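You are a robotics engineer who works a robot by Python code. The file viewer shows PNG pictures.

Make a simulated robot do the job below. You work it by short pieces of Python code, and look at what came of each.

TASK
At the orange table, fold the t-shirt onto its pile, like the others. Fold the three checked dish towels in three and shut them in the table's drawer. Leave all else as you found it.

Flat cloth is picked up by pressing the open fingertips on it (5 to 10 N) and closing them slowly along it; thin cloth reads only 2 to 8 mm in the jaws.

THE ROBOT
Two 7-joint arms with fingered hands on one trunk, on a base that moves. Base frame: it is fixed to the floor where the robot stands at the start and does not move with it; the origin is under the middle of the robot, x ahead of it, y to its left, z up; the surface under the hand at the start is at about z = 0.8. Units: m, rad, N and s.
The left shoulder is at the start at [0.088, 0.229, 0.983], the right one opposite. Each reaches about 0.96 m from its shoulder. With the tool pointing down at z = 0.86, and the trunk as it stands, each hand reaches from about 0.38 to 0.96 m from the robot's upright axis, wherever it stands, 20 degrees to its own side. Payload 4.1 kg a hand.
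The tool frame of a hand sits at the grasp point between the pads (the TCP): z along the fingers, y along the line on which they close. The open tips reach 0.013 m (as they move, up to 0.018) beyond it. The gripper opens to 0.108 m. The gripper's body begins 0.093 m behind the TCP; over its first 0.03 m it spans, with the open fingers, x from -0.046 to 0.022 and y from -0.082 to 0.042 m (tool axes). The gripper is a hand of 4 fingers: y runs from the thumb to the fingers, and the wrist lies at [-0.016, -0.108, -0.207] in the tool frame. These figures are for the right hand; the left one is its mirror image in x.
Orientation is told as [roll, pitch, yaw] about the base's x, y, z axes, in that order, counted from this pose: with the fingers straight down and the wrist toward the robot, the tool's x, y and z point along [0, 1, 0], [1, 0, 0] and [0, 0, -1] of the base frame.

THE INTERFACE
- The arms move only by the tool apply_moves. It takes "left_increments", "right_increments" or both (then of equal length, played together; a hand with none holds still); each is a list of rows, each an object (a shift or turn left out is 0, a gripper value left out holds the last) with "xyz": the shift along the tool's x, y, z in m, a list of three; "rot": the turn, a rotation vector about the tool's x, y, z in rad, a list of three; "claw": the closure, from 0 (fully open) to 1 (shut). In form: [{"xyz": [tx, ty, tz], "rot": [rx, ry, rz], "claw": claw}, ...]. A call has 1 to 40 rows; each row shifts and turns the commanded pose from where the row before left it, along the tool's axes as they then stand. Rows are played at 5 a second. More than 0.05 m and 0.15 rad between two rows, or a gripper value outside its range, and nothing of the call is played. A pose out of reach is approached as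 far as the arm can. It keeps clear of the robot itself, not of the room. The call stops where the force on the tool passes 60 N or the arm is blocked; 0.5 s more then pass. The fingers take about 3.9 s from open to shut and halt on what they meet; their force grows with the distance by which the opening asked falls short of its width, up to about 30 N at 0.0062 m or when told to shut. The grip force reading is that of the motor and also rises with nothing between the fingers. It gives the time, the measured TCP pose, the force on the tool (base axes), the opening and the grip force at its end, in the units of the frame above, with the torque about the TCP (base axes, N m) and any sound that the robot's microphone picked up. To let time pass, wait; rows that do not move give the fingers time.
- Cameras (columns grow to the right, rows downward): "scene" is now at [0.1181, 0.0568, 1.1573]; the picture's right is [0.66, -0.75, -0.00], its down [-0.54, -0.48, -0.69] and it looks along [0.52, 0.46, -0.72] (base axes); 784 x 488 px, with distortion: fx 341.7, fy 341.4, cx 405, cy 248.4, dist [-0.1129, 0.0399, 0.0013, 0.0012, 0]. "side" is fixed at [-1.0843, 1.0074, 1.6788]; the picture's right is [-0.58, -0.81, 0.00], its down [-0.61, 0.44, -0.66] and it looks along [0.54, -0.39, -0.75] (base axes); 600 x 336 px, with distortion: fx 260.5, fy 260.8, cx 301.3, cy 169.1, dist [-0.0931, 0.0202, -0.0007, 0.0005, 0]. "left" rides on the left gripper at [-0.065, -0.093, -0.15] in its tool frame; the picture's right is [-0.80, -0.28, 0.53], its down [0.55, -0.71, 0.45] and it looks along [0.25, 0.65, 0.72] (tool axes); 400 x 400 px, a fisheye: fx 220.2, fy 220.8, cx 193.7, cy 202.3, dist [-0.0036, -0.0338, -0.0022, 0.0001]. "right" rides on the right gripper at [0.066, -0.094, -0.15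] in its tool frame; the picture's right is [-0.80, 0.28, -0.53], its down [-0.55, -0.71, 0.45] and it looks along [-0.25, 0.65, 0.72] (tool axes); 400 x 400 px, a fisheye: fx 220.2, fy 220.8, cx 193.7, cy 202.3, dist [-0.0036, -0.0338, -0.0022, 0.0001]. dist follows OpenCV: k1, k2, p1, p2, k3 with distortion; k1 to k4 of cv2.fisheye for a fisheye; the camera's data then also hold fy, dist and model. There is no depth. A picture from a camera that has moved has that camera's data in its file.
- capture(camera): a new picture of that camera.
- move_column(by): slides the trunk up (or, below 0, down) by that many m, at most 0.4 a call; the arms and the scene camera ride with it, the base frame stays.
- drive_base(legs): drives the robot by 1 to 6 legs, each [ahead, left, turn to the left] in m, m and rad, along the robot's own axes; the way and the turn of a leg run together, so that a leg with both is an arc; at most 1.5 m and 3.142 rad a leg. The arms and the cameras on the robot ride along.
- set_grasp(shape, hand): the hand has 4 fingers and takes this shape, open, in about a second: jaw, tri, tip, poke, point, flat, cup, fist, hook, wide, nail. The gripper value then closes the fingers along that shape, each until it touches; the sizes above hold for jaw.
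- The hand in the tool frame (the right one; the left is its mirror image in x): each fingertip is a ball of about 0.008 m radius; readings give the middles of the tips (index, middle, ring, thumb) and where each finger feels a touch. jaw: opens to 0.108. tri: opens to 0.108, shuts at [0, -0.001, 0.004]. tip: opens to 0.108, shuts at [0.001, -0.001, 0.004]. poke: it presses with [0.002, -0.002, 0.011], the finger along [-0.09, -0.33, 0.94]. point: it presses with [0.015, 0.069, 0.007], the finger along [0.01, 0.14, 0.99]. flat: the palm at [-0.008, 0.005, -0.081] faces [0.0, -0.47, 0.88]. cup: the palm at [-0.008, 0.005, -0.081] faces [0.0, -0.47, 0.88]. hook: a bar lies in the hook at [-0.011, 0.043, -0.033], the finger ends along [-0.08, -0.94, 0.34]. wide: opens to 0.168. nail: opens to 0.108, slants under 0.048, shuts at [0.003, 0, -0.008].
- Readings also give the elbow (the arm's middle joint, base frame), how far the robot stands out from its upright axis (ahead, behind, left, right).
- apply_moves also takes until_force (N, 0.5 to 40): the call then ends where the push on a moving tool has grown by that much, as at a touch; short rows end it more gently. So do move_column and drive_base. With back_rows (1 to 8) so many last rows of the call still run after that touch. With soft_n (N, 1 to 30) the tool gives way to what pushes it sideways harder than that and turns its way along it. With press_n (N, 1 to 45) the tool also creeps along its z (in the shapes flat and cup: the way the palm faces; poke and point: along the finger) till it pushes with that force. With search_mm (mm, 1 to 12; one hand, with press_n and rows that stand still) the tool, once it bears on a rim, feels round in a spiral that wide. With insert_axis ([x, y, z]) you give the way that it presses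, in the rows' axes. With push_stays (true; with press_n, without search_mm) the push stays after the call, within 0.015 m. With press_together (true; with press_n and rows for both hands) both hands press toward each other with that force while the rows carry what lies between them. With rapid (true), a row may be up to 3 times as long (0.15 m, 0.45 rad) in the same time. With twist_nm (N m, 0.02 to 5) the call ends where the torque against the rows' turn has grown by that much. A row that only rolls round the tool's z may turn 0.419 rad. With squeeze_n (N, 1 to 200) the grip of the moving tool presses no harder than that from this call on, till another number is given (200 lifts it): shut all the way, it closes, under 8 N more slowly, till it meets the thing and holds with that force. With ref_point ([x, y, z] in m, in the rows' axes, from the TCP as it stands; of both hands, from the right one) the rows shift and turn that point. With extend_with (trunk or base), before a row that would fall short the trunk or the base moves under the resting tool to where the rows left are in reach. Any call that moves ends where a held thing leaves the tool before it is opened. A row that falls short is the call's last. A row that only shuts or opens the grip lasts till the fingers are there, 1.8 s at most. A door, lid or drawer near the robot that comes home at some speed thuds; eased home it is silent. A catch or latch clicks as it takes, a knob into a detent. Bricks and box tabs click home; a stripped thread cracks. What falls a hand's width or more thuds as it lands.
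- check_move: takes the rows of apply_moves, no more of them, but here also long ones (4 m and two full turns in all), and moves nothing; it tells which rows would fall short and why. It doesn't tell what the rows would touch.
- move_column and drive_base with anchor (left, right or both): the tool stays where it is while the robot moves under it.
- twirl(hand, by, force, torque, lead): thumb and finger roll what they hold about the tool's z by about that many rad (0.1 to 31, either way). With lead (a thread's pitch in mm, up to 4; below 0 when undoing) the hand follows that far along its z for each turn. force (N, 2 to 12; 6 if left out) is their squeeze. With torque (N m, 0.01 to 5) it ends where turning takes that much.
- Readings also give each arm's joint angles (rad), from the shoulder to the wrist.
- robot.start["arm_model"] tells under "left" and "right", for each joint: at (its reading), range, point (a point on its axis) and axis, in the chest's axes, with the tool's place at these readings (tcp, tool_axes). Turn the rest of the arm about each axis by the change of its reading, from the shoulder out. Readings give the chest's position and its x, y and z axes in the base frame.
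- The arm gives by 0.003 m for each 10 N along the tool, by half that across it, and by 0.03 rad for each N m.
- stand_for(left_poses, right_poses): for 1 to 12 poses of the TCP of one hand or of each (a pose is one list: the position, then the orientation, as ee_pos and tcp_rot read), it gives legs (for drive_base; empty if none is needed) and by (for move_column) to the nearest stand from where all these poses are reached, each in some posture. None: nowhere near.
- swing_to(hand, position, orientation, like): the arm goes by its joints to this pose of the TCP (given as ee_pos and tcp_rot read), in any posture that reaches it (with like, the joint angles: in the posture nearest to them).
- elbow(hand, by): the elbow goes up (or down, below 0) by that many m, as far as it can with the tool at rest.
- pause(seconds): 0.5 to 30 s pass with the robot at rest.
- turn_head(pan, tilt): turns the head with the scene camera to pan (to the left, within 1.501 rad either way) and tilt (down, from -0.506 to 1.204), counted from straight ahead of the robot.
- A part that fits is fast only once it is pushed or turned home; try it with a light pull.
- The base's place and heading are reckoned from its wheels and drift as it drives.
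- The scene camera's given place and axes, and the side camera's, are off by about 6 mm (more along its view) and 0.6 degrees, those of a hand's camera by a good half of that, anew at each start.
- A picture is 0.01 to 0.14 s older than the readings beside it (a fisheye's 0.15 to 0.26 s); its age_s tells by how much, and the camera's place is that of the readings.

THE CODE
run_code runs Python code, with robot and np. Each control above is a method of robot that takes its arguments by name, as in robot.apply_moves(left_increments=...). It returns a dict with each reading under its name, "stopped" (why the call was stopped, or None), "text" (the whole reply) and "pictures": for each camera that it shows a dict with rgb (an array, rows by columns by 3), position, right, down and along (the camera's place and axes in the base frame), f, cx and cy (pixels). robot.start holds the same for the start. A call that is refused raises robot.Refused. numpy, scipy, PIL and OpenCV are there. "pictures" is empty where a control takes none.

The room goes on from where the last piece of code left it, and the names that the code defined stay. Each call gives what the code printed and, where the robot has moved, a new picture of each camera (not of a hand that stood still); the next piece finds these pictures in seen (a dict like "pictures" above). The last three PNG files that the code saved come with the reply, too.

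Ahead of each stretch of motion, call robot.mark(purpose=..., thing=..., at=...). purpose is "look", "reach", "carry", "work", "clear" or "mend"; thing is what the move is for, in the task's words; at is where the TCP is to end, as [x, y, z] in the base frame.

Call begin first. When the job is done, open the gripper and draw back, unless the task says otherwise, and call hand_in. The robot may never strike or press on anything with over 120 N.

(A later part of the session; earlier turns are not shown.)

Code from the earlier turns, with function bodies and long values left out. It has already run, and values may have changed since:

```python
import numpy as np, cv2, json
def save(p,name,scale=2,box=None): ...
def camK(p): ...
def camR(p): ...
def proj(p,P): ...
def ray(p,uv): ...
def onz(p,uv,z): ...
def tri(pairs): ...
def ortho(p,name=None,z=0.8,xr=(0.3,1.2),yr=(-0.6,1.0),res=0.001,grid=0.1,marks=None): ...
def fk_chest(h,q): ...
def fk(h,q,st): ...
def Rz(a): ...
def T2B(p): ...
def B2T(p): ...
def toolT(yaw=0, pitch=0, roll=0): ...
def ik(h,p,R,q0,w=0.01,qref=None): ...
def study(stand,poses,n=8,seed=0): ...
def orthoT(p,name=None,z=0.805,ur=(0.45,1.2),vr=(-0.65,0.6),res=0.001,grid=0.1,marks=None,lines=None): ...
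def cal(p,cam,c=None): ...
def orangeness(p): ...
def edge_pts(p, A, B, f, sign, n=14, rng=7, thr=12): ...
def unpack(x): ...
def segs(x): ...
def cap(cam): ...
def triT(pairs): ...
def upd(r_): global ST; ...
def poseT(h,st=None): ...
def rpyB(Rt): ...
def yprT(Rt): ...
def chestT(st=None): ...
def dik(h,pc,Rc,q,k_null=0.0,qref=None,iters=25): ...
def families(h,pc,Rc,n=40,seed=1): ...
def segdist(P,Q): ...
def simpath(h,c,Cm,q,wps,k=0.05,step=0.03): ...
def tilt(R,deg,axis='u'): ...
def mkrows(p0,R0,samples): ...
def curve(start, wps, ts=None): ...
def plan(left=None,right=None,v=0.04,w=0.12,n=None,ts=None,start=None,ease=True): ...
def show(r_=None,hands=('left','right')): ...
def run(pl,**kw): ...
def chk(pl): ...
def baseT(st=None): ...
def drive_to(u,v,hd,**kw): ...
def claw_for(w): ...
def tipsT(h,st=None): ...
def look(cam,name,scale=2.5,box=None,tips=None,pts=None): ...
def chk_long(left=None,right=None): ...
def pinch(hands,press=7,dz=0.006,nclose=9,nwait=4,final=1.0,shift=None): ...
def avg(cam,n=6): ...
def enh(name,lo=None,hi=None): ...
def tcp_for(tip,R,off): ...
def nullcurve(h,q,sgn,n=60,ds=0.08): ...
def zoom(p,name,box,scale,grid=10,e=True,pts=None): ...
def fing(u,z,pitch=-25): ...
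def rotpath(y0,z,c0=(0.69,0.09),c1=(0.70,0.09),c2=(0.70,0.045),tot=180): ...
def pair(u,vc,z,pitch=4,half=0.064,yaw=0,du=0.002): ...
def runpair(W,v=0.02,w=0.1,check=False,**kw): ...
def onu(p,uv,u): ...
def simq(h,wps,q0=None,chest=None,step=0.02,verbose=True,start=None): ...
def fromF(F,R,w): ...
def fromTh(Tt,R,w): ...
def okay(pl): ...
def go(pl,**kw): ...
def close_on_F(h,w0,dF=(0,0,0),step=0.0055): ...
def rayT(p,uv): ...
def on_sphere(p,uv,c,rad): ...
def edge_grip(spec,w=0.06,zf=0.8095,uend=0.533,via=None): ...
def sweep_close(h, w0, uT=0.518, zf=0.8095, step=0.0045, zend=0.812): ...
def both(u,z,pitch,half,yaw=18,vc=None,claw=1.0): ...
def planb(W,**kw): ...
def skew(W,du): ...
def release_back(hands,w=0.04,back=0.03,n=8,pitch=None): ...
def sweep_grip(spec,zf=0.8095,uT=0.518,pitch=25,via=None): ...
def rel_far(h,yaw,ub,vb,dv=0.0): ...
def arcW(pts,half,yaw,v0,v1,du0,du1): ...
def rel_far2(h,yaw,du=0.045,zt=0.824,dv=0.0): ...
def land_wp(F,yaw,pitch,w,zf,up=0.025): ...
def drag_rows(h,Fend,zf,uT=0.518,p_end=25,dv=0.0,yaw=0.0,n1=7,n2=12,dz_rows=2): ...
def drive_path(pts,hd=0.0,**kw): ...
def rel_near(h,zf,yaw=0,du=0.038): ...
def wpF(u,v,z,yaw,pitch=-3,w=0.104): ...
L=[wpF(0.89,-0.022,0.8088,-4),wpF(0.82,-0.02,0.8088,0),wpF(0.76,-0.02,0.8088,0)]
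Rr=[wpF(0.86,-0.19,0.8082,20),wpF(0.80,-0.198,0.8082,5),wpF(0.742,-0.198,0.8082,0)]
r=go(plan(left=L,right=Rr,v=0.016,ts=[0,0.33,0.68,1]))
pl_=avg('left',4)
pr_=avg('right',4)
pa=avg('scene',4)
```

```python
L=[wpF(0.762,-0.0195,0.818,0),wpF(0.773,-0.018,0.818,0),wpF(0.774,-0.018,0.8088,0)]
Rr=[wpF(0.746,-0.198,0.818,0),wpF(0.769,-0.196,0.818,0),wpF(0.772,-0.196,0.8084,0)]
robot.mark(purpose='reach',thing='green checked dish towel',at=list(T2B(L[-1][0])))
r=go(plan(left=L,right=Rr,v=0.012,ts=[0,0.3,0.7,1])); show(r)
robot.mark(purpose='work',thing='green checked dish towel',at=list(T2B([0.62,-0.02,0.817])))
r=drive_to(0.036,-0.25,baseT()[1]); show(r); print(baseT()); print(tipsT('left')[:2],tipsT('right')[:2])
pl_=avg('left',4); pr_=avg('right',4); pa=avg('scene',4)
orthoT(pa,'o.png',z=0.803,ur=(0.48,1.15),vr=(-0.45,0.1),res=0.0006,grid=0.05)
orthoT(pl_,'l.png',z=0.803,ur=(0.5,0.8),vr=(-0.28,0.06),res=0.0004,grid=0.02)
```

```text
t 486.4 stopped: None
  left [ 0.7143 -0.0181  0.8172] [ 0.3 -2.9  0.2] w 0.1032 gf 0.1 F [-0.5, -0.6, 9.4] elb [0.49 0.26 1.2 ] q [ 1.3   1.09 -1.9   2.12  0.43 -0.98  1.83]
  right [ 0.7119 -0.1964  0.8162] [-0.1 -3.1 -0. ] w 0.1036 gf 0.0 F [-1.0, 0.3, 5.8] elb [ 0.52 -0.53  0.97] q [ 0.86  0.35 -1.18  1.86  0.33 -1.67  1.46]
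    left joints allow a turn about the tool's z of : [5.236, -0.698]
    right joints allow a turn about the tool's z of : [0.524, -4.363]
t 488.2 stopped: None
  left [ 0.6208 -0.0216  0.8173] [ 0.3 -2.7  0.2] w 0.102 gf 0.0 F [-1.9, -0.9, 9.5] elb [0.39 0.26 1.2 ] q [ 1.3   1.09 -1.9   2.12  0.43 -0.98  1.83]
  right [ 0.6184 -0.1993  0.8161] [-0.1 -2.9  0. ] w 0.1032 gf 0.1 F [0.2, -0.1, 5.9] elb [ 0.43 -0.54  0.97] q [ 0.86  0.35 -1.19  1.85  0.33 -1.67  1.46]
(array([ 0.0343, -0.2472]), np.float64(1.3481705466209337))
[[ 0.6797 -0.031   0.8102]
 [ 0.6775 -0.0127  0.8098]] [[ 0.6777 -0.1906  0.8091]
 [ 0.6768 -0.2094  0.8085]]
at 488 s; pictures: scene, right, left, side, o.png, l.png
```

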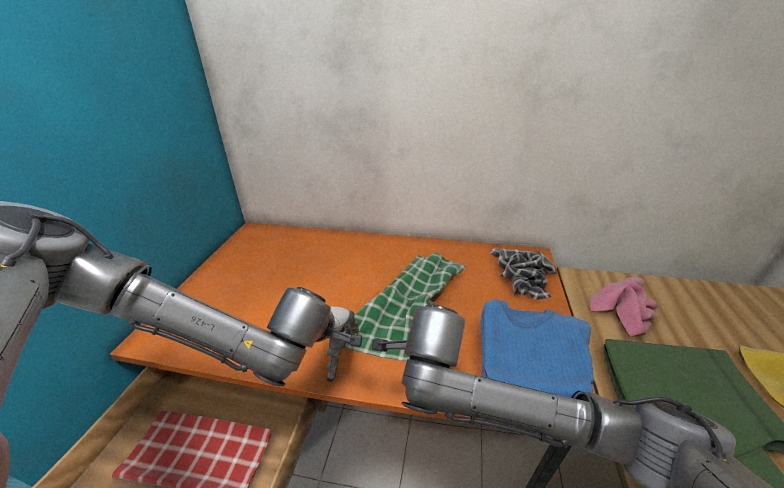

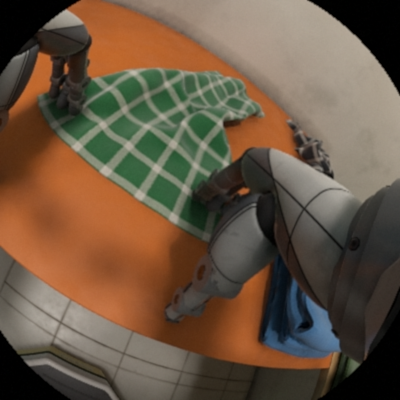

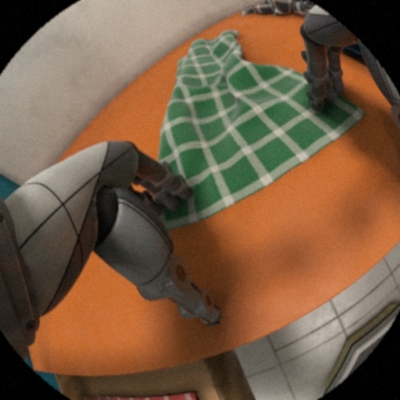

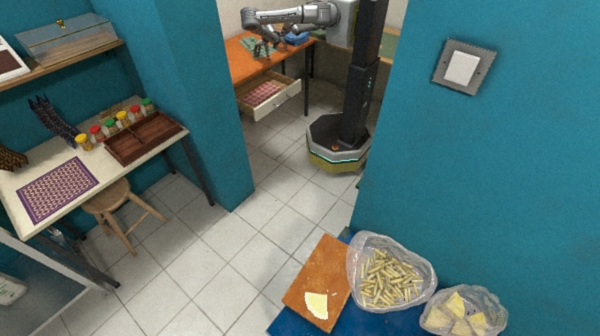

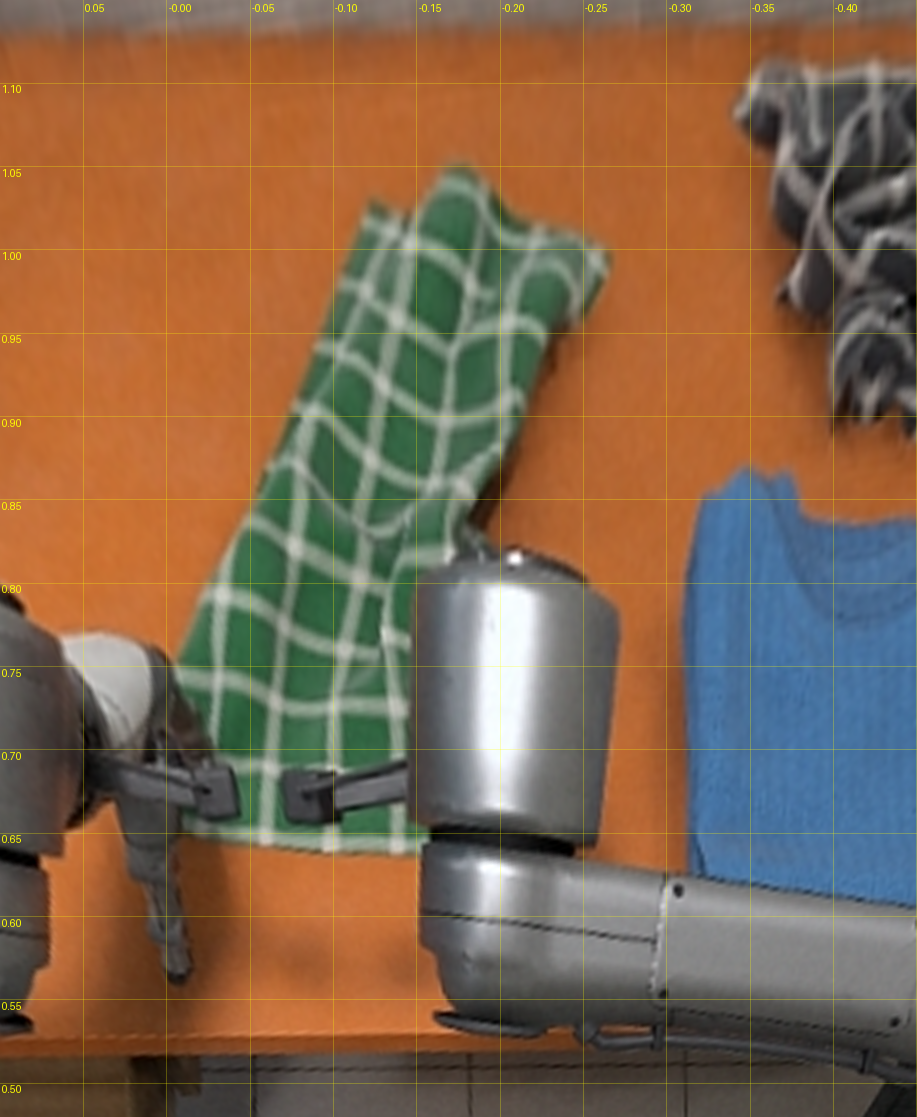

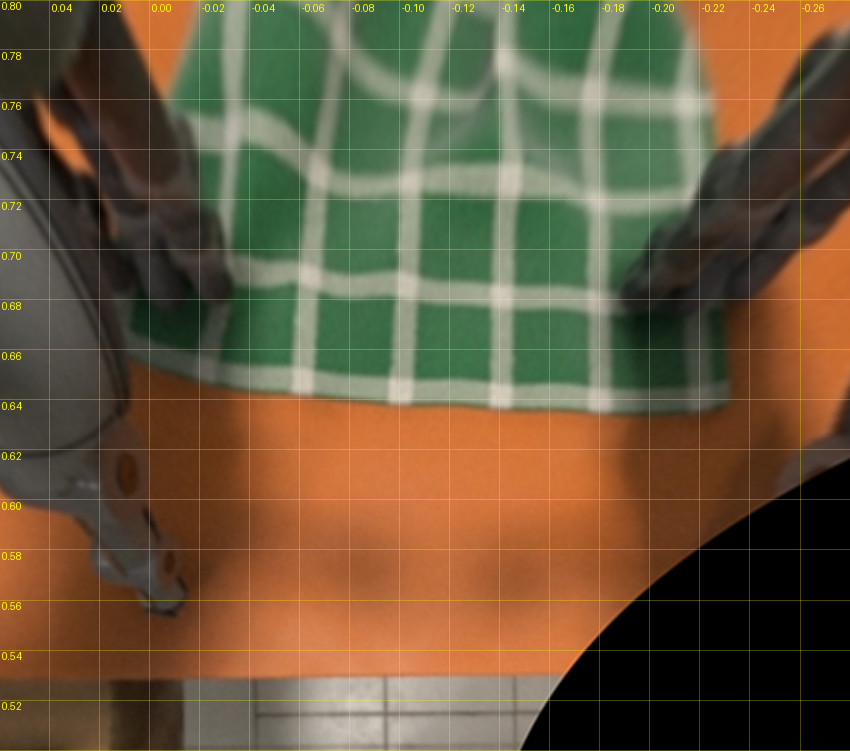

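```python
robot.mark(purpose='work',thing='green checked dish towel',at=list(T2B([0.545,-0.02,0.80])))
r=go(plan(left=[wpF(0.681,-0.021,0.817,0),wpF(0.689,-0.020,0.815,0),wpF(0.689,-0.020,0.8092,0)],v=0.01,n=4,ts=[0,0.35,0.7,1]))
rl,wl=drag_rows('left',0.574,0.8092,uT=0.519,dz_rows=1,n1=6); rr,wr=drag_rows('right',0.573,0.8088,uT=0.519,dz_rows=1,n1=6)
r=go({'left_increments':rl,'right_increments':rr}); show(r); print(wl,wr)
print(tipsT('left'),tipsT('right'))
pl_=avg('left',3); pr_=avg('right',3)
zoom(pl_,'l.png',(140,60,400,320),3.5); zoom(pr_,'r.png',(0,60,260,320),3.5)
```

```text
t 494.0 stopped: None
  left [ 0.5454 -0.0211  0.8005] [ 0.2 24.8 -0.2] w 0.0468 gf 4.4 F [-1.6, 0.7, 4.4] elb [0.34 0.29 1.1 ] q [ 0.93  1.09 -1.95  2.23 -0.48 -1.38  2.14]
  right [ 0.5431 -0.199   0.8   ] [-0.1 24.7  0.2] w 0.046 gf 6.0 F [-1.2, 1.7, 1.5] elb [ 0.39 -0.55  0.92] q [ 0.74  0.35 -1.56  1.97 -0.36 -1.77  1.72]
    left joints allow a turn about the tool's z of : [5.411, -0.698]
    right joints allow a turn about the tool's z of : [0.524, -3.316]
0.04468578554293697 0.04358240762397448
[[ 0.5736 -0.0294  0.8093]
 [ 0.5759 -0.0119  0.8105]
 [ 0.5722  0.0067  0.8122]
 [ 0.5207 -0.0194  0.7876]] [[ 0.5696 -0.1906  0.8076]
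 [ 0.5725 -0.2098  0.8094]
 [ 0.5685 -0.2266  0.8113]
 [ 0.5182 -0.2006  0.7862]]
at 494 s; pictures: scene, right, left, side, l.png, r.png
```

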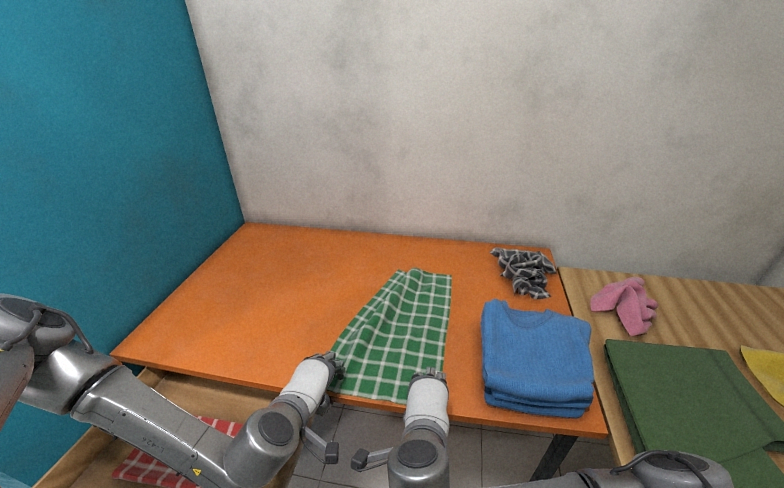

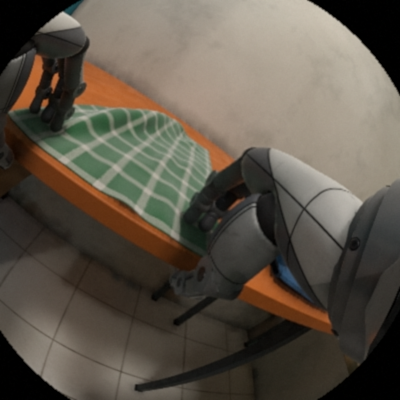

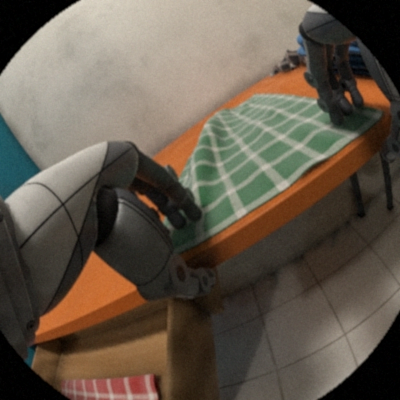

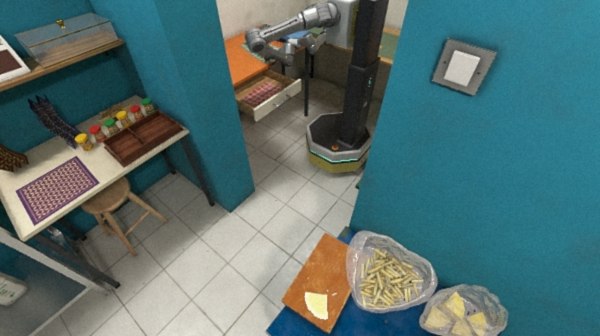

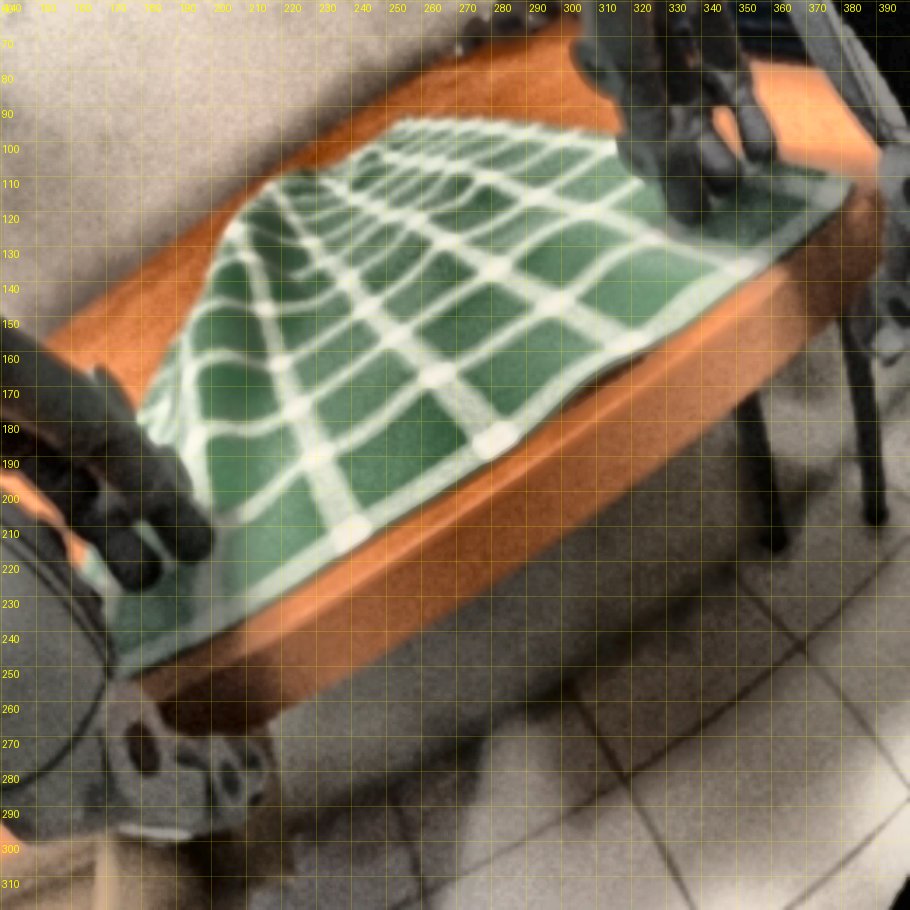

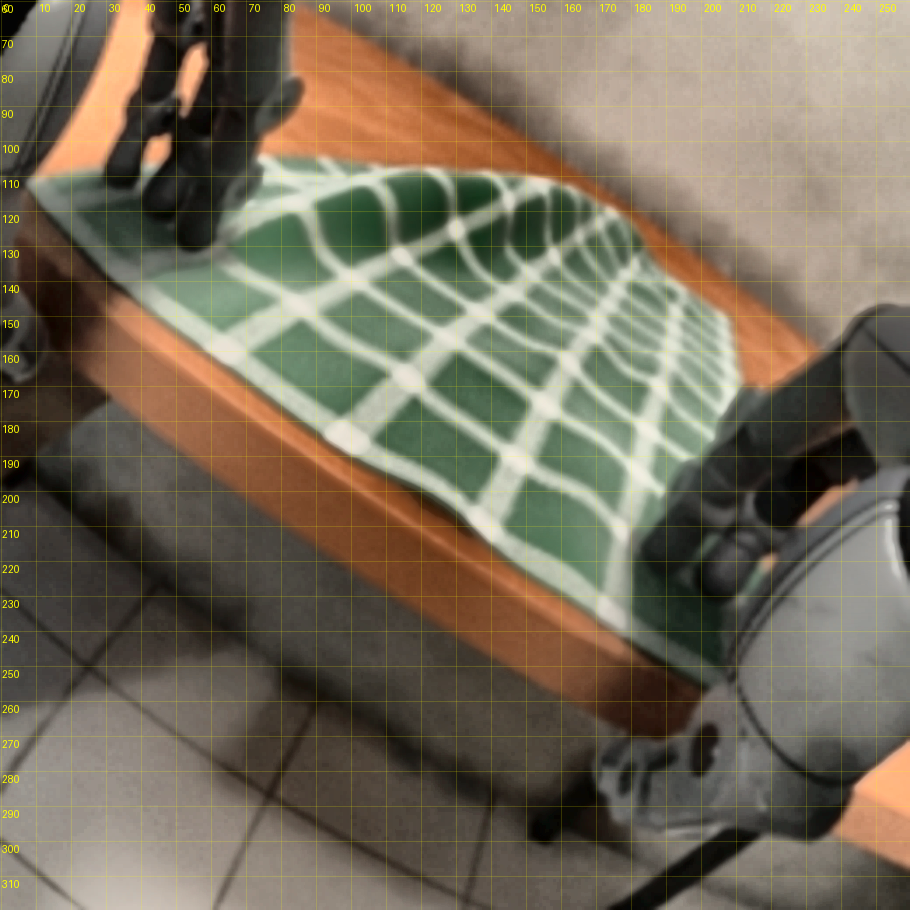

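```python
n=10
robot.mark(purpose='reach',thing='green checked dish towel',at=list(T2B([0.525,-0.02,0.812])))
r=go({'left_increments':sweep_close('left',0.0447,step=0.0447/n+1e-9,zf=0.8095),'right_increments':sweep_close('right',0.0436,step=0.0436/n+1e-9,zf=0.8095)}); show(r)
VC=-0.11
robot.mark(purpose='work',thing='green checked dish towel',at=list(T2B([0.54,-0.02,0.86])))
r=go(planb([both(0.528,0.825,24,0.0895,0),both(0.54,0.86,22,0.09,0)],v=0.017)); show(r)
pl_=avg('left',3); pr_=avg('right',3)
zoom(pl_,'l.png',(140,60,400,320),3.5); zoom(pr_,'r.png',(0,60,260,320),3.5)
```

```text
t 497.0 stopped: None
  left [ 0.525  -0.0208  0.812 ] [ 0.2 24.7 -0.2] w 0.0 gf 30.0 F [-0.4, 0.4, 3.8] elb [0.33 0.3  1.1 ] q [ 0.91  1.12 -1.95  2.3  -0.5  -1.42  2.12]
  right [ 0.524  -0.1995  0.8105] [-0.1 24.5  0.2] w 0.005 gf 29.8 F [-0.2, 1.1, 0.5] elb [ 0.38 -0.55  0.92] q [ 0.72  0.34 -1.57  2.02 -0.38 -1.83  1.7 ]
    left_mean force : [-0.81, 0.5, 3.86]
    right_mean force : [0.03, 0.9, -0.42]
    left joints allow a turn about the tool's z of : [5.411, -0.698]
    right joints allow a turn about the tool's z of : [0.524, -3.316]
t 498.4 stopped: None
  left [ 0.54   -0.0199  0.8596] [ 0.1 22.4  0. ] w 0.0 gf 29.7 F [-2.9, 0.7, -1.5] elb [0.33 0.3  1.14] q [ 1.02  1.18 -1.92  2.4  -0.35 -1.4   2.06]
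  right [ 0.5396 -0.1998  0.8609] [ 0.1 22.1 -0.2] w 0.0 gf 30.2 F [1.0, 0.4, -0.9] elb [ 0.4  -0.54  0.94] q [ 0.78  0.34 -1.46  2.11 -0.25 -1.9   1.61]
    left joints allow a turn about the tool's z of : [5.411, -0.698]
    right joints allow a turn about the tool's z of : [0.524, -2.443]
at 499 s; pictures: scene, right, left, side, l.png, r.png
```

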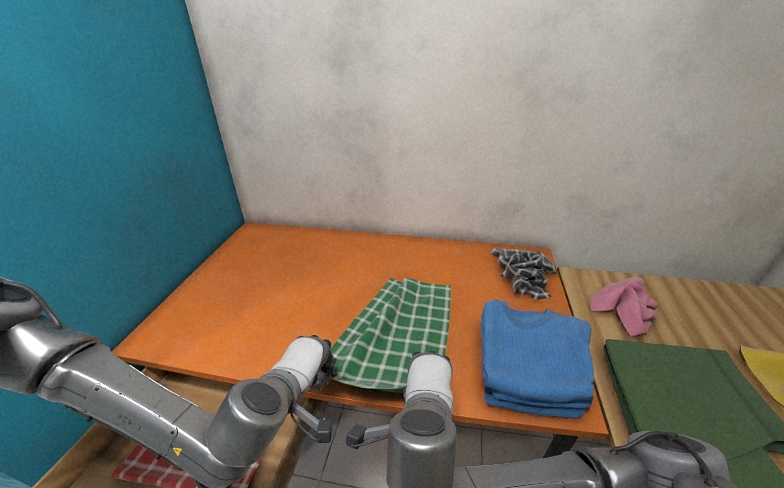

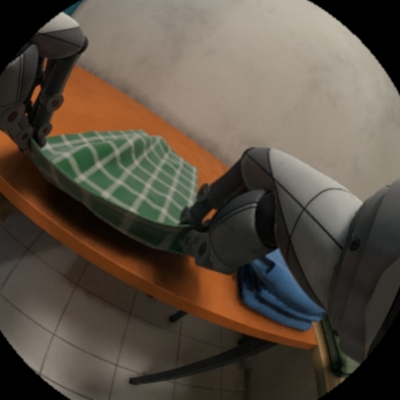

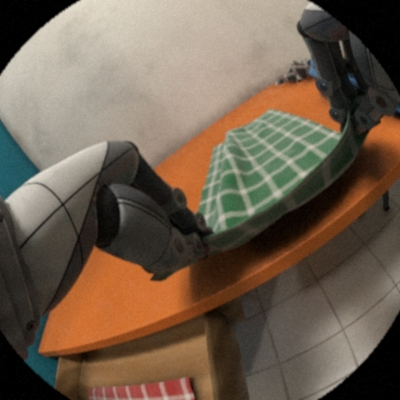

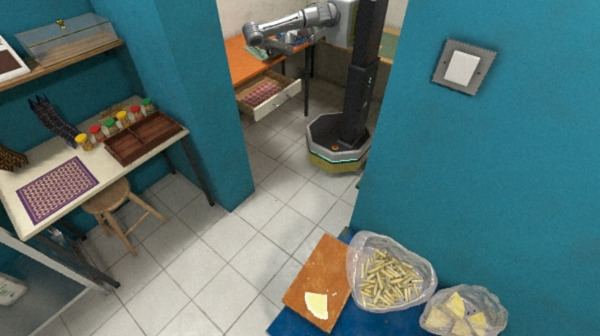

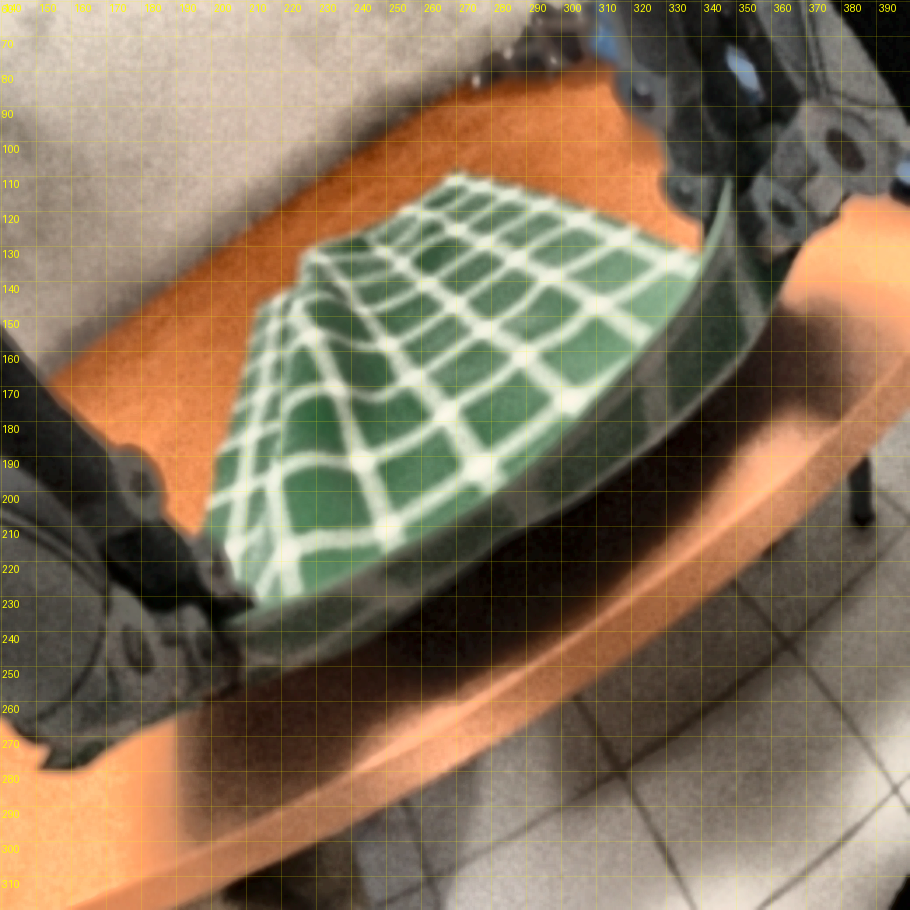

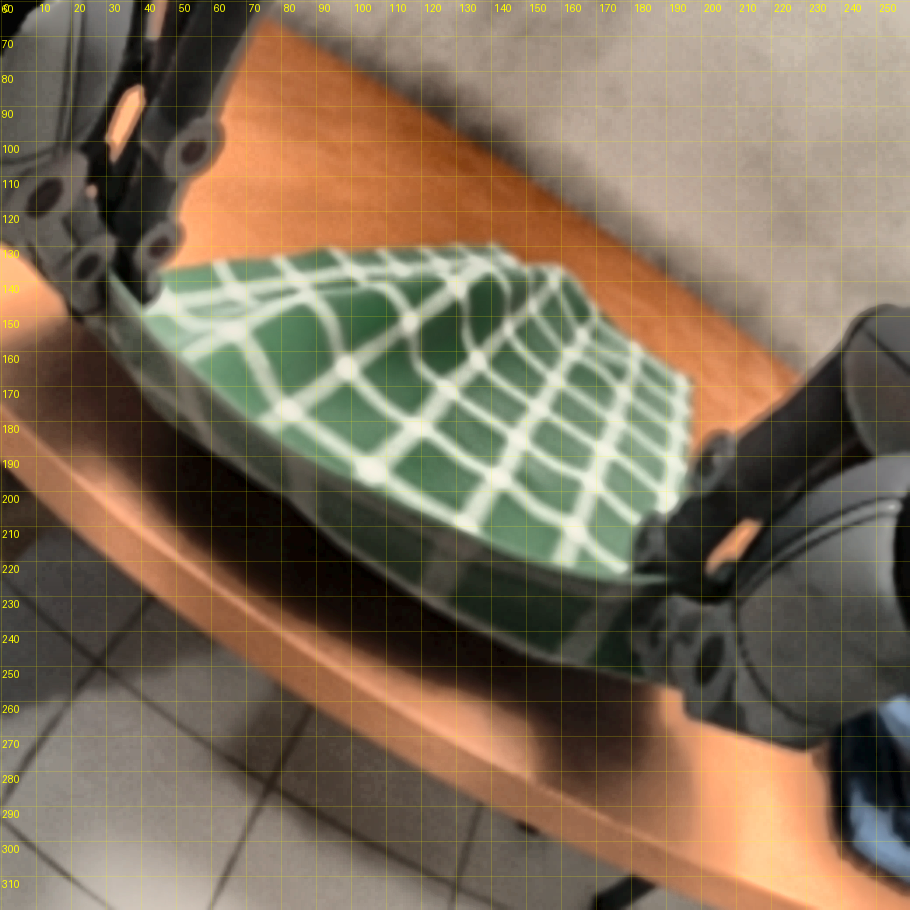

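```python
pa=avg('scene',4); orthoT(pa,'o.png',z=0.805,ur=(0.48,1.0),vr=(-0.35,0.1),res=0.0005,grid=0.05)
W=[both(0.60,0.95,18,0.093,2),both(0.68,1.06,14,0.094,3),both(0.77,1.16,10,0.094,4),both(0.835,1.205,8,0.094,4)]
simq('left',[w_[0] for w_ in W]); simq('right',[w_[1] for w_ in W])
robot.mark(purpose='work',thing='green checked dish towel',at=list(T2B(W[-1][0][0])))
r=go(planb(W,v=0.03)); show(r)
```

```text
left [ 0.6   -0.017  0.95 ] err 0.000 q [ 1.24  1.31 -1.75  2.44  0.08 -1.2   1.87] elb [0.34 0.31 1.22] max elb v(u>.25) 0.31
left [ 0.68  -0.016  1.06 ] err 0.000 q [ 1.5   1.32 -1.58  2.27  0.64 -1.06  1.57] elb [0.35 0.29 1.28] max elb v(u>.25) 0.31
left [ 0.77  -0.016  1.16 ] err 0.000 q [ 1.68  1.19 -1.47  1.9   1.11 -1.04  1.18] elb [0.38 0.25 1.33] max elb v(u>.25) 0.29
left [ 0.835 -0.016  1.205] err 0.000 q [ 1.75  1.04 -1.43  1.55  1.3  -1.07  0.93] elb [0.42 0.2  1.34] max elb v(u>.25) 0.24
right [ 0.6   -0.203  0.95 ] err 0.000 q [ 0.87  0.33 -1.15  2.14 -0.01 -1.9   1.37] elb [ 0.43 -0.53  0.97] max elb v(u>.25) -0.53
right [ 0.68  -0.204  1.06 ] err 0.000 q [ 1.1   0.34 -0.88  1.98  0.31 -1.89  1.23] elb [ 0.49 -0.51  1.05] max elb v(u>.25) -0.51
right [ 0.77  -0.204  1.16 ] err 0.000 q [ 1.34  0.32 -0.72  1.61  0.53 -1.78  1.03] elb [ 0.52 -0.48  1.14] max elb v(u>.25) -0.48
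right [ 0.835 -0.204  1.205] err 0.000 q [ 1.51  0.28 -0.68  1.24  0.61 -1.65  0.88] elb [ 0.52 -0.44  1.2 ] max elb v(u>.25) -0.44
t 503.6 stopped: None
  left [ 0.8368 -0.0176  1.2039] [-4.2  7.7  0.1] w 0.0 gf 30.0 F [0.6, -2.6, -0.8] elb [0.41 0.19 1.38] q [ 1.89  1.05 -1.67  1.57  1.38 -0.94  0.96]
  right [ 0.835  -0.2041  1.2051] [4.  7.7 0.3] w 0.0 gf 30.1 F [-1.1, 1.5, -2.3] elb [ 0.52 -0.46  1.22] q [ 1.53  0.34 -0.77  1.28  0.7  -1.62  0.94]
    left joints allow a turn about the tool's z of : [1.396, -0.698]
    right joints allow a turn about the tool's z of : [0.698, -1.396]
at 504 s; pictures: scene, right, left, side, o.png
```

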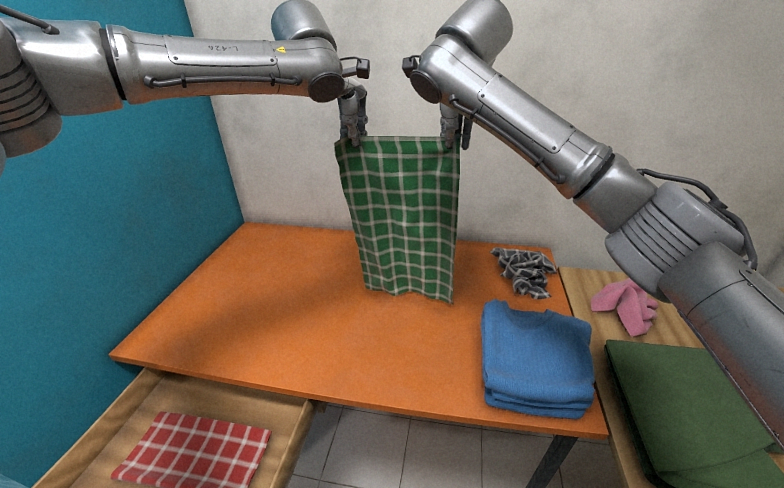

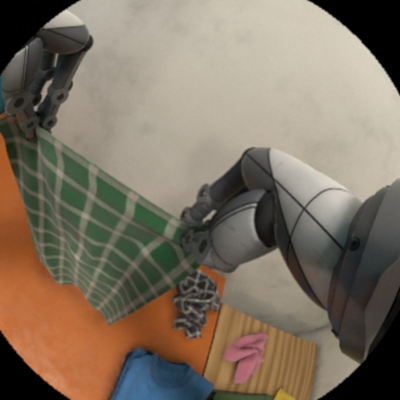

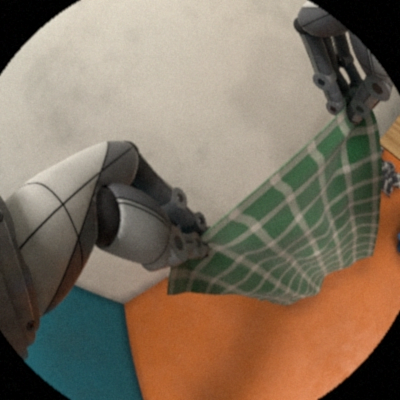

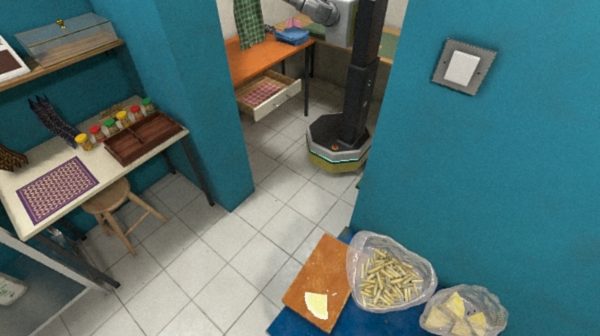

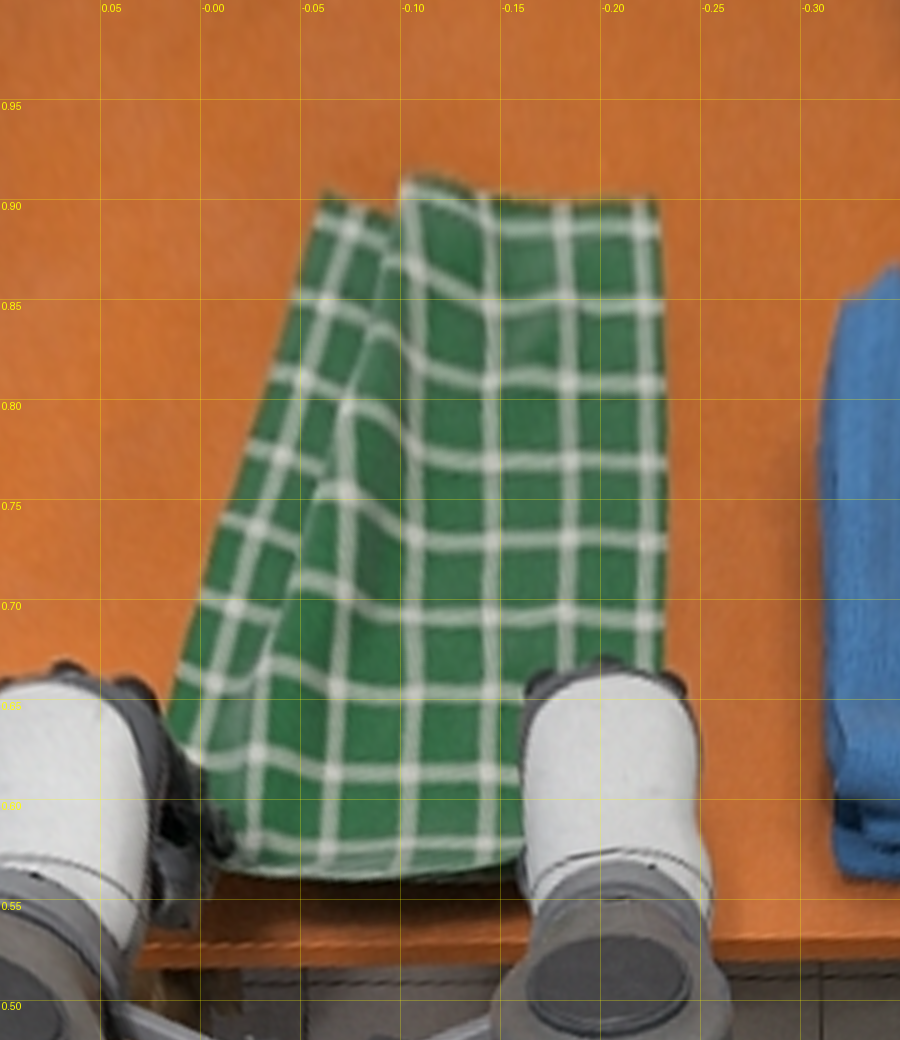

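```python
pa=avg('scene',5); pl_=avg('left',4); pr_=avg('right',4)
zoom(pa,'s.png',(315,105,485,320),5)
def on_u(p,px,u):
    o=B2T(p['position']); d=rayT(p,px) ; 
    if isinstance(d,tuple): d=d[1]
    d=np.array(d).reshape(-1,3)[0]; return o+d*(u-o[0])/d[0]
zoom(pl_,'l.png',(140,80,400,340),3.5); zoom(pr_,'r.png',(0,80,260,340),3.5)
```

```text
at 506 s; pictures: s.png, l.png, r.png
```

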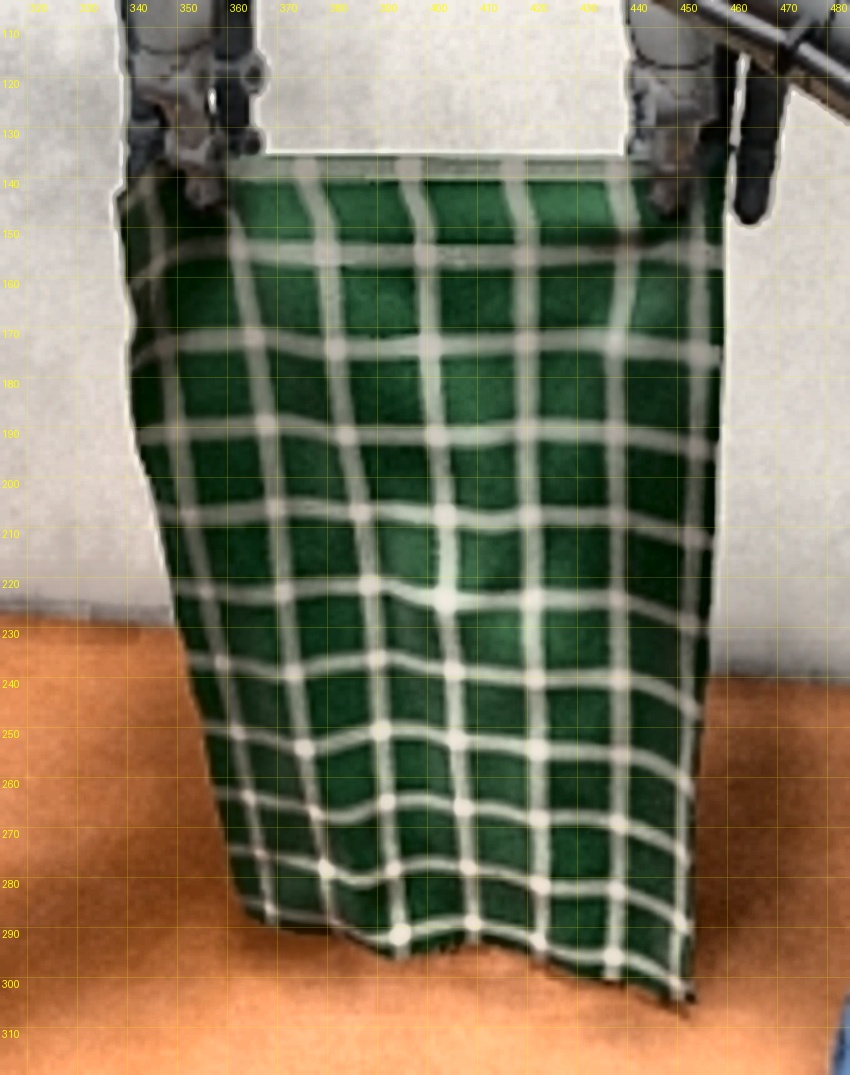

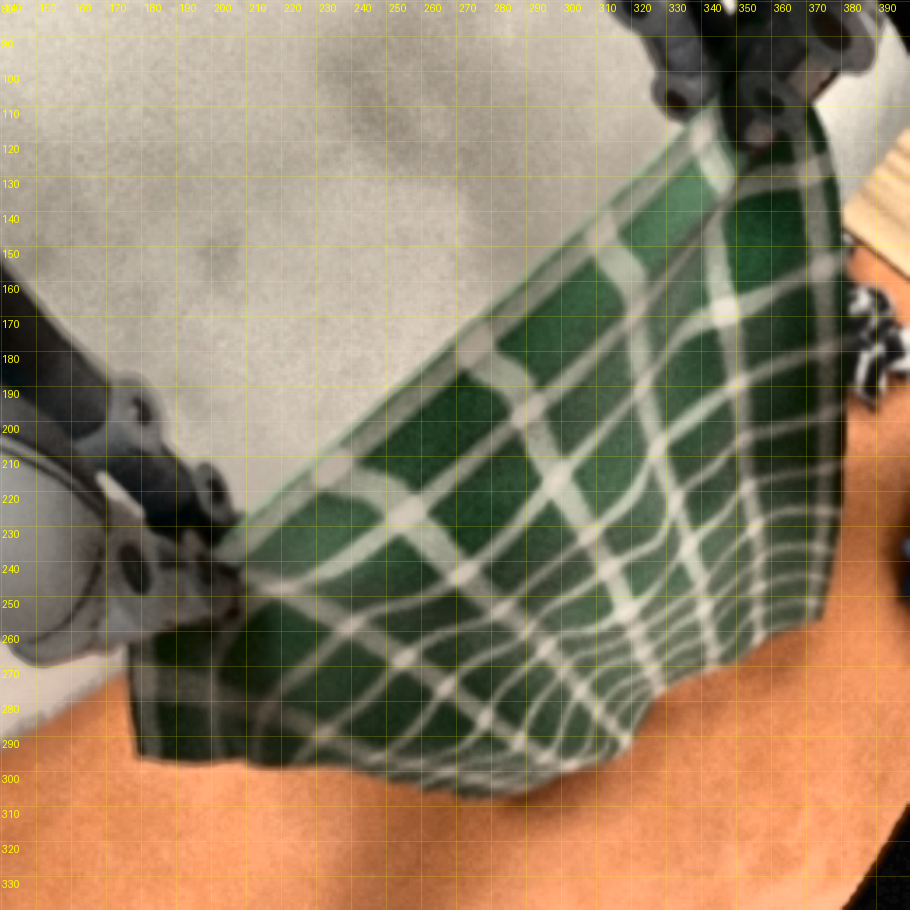

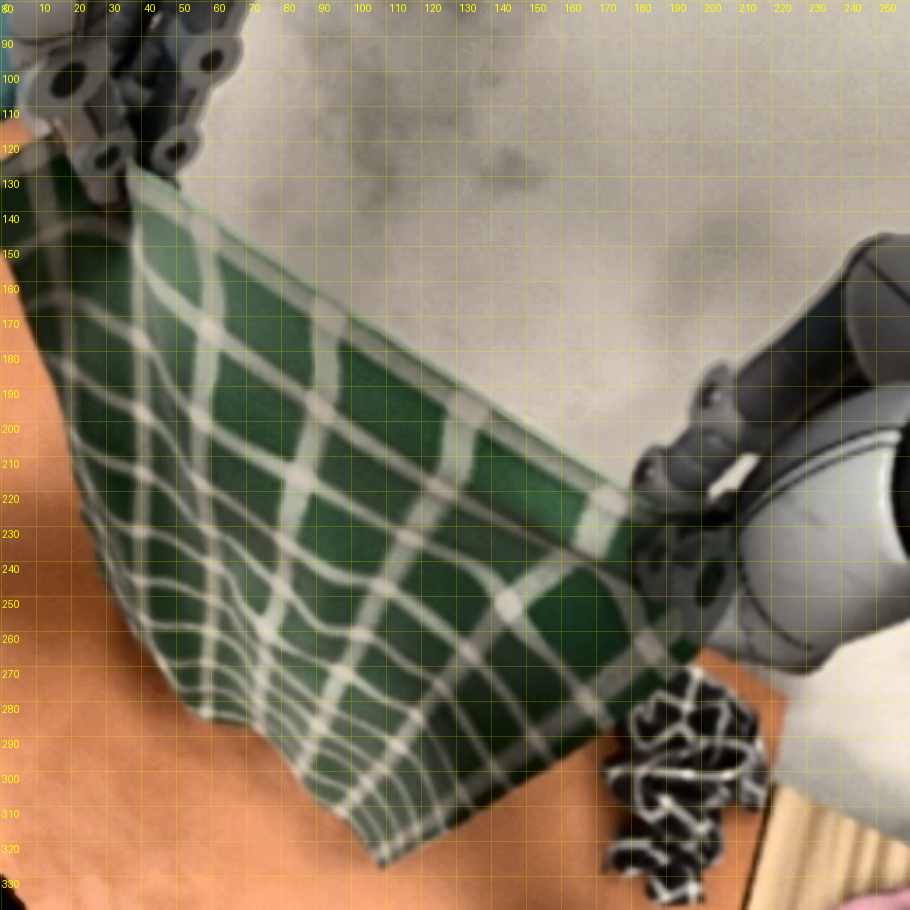

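```python
VC=-0.111
W=[both(0.832,1.187,8,0.0935,4),both(0.782,1.164,5,0.0935,4),both(0.702,1.121,1,0.0935,4),both(0.602,1.025,-6,0.0935,4),both(0.527,0.95,-16,0.0935,4),both(0.507,0.923,-20,0.0935,4)]
pl=planb(W,v=0.024); print(len(pl['left_increments']))
robot.mark(purpose='work',thing='green checked dish towel',at=list(T2B(W[-1][0][0])))
r=go(pl); show(r)
pa=avg('scene',4); orthoT(pa,'o.png',z=0.804,ur=(0.48,1.0),vr=(-0.35,0.1),res=0.0005,grid=0.05)
```

```text
26
t 511.4 stopped: None
  left [ 0.507  -0.0184  0.9226] [ -4.  -19.7  -0.2] w 0.0 gf 29.3 F [3.1, -3.4, -1.3] elb [0.35 0.29 1.3 ] q [ 1.58  1.3  -1.88  2.48  1.01 -1.05  1.57]
  right [ 0.5088 -0.2052  0.9201] [  4.1 -19.5  -0. ] w 0.0 gf 30.5 F [-1.2, 2.5, -0.2] elb [ 0.5  -0.57  1.13] q [ 1.27  0.55 -1.3   2.23  1.05 -1.7   1.82]
    left joints allow a turn about the tool's z of : [4.189, -0.873]
    right joints allow a turn about the tool's z of : [1.047, -4.538]
at 511 s; pictures: scene, right, left, side, o.png
```

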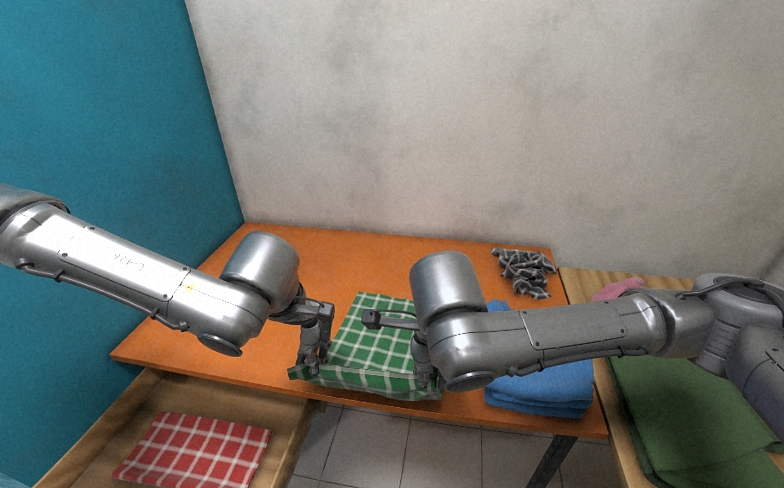

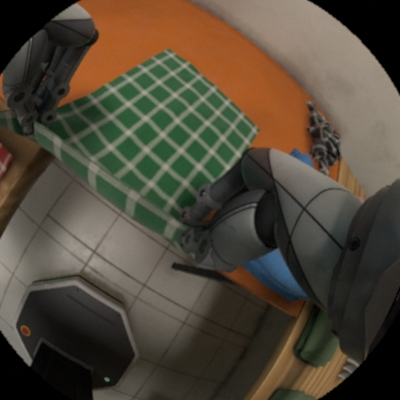

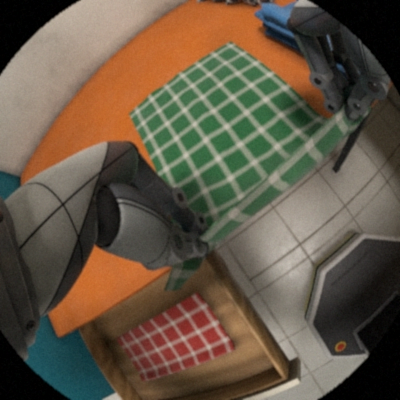

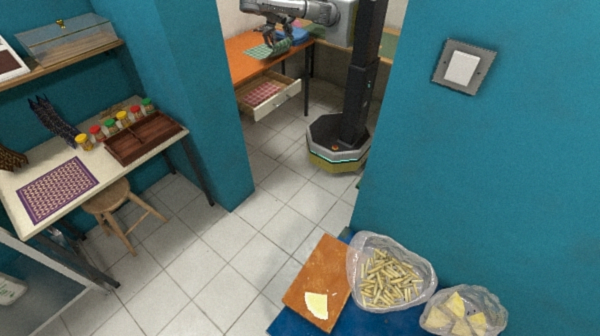

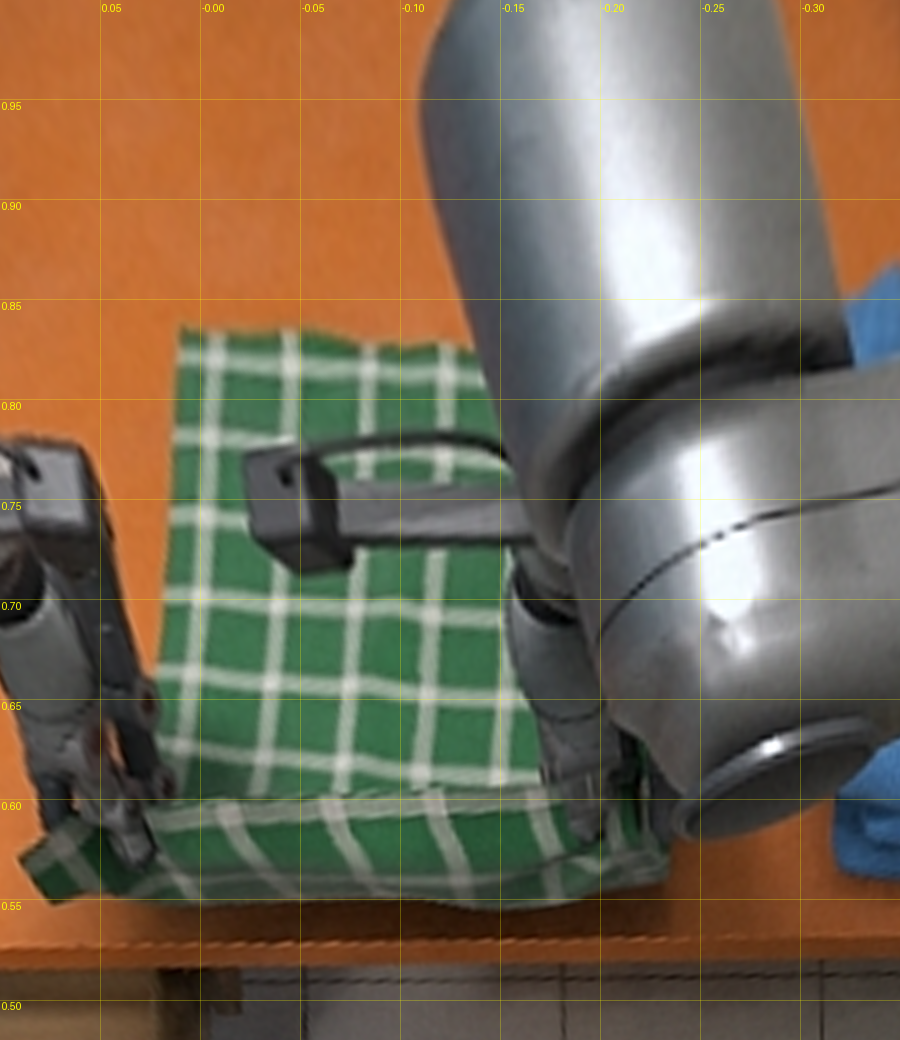

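```python
pl_=avg('left',4); pr_=avg('right',4)
im1=orthoT(pl_,'l.png',z=0.804,ur=(0.52,0.88),vr=(-0.3,0.08),res=0.0004,grid=0.02)
im2=orthoT(pr_,'r.png',z=0.804,ur=(0.52,0.88),vr=(-0.3,0.08),res=0.0004,grid=0.02)
```

```text
at 511 s; pictures: l.png, r.png
```

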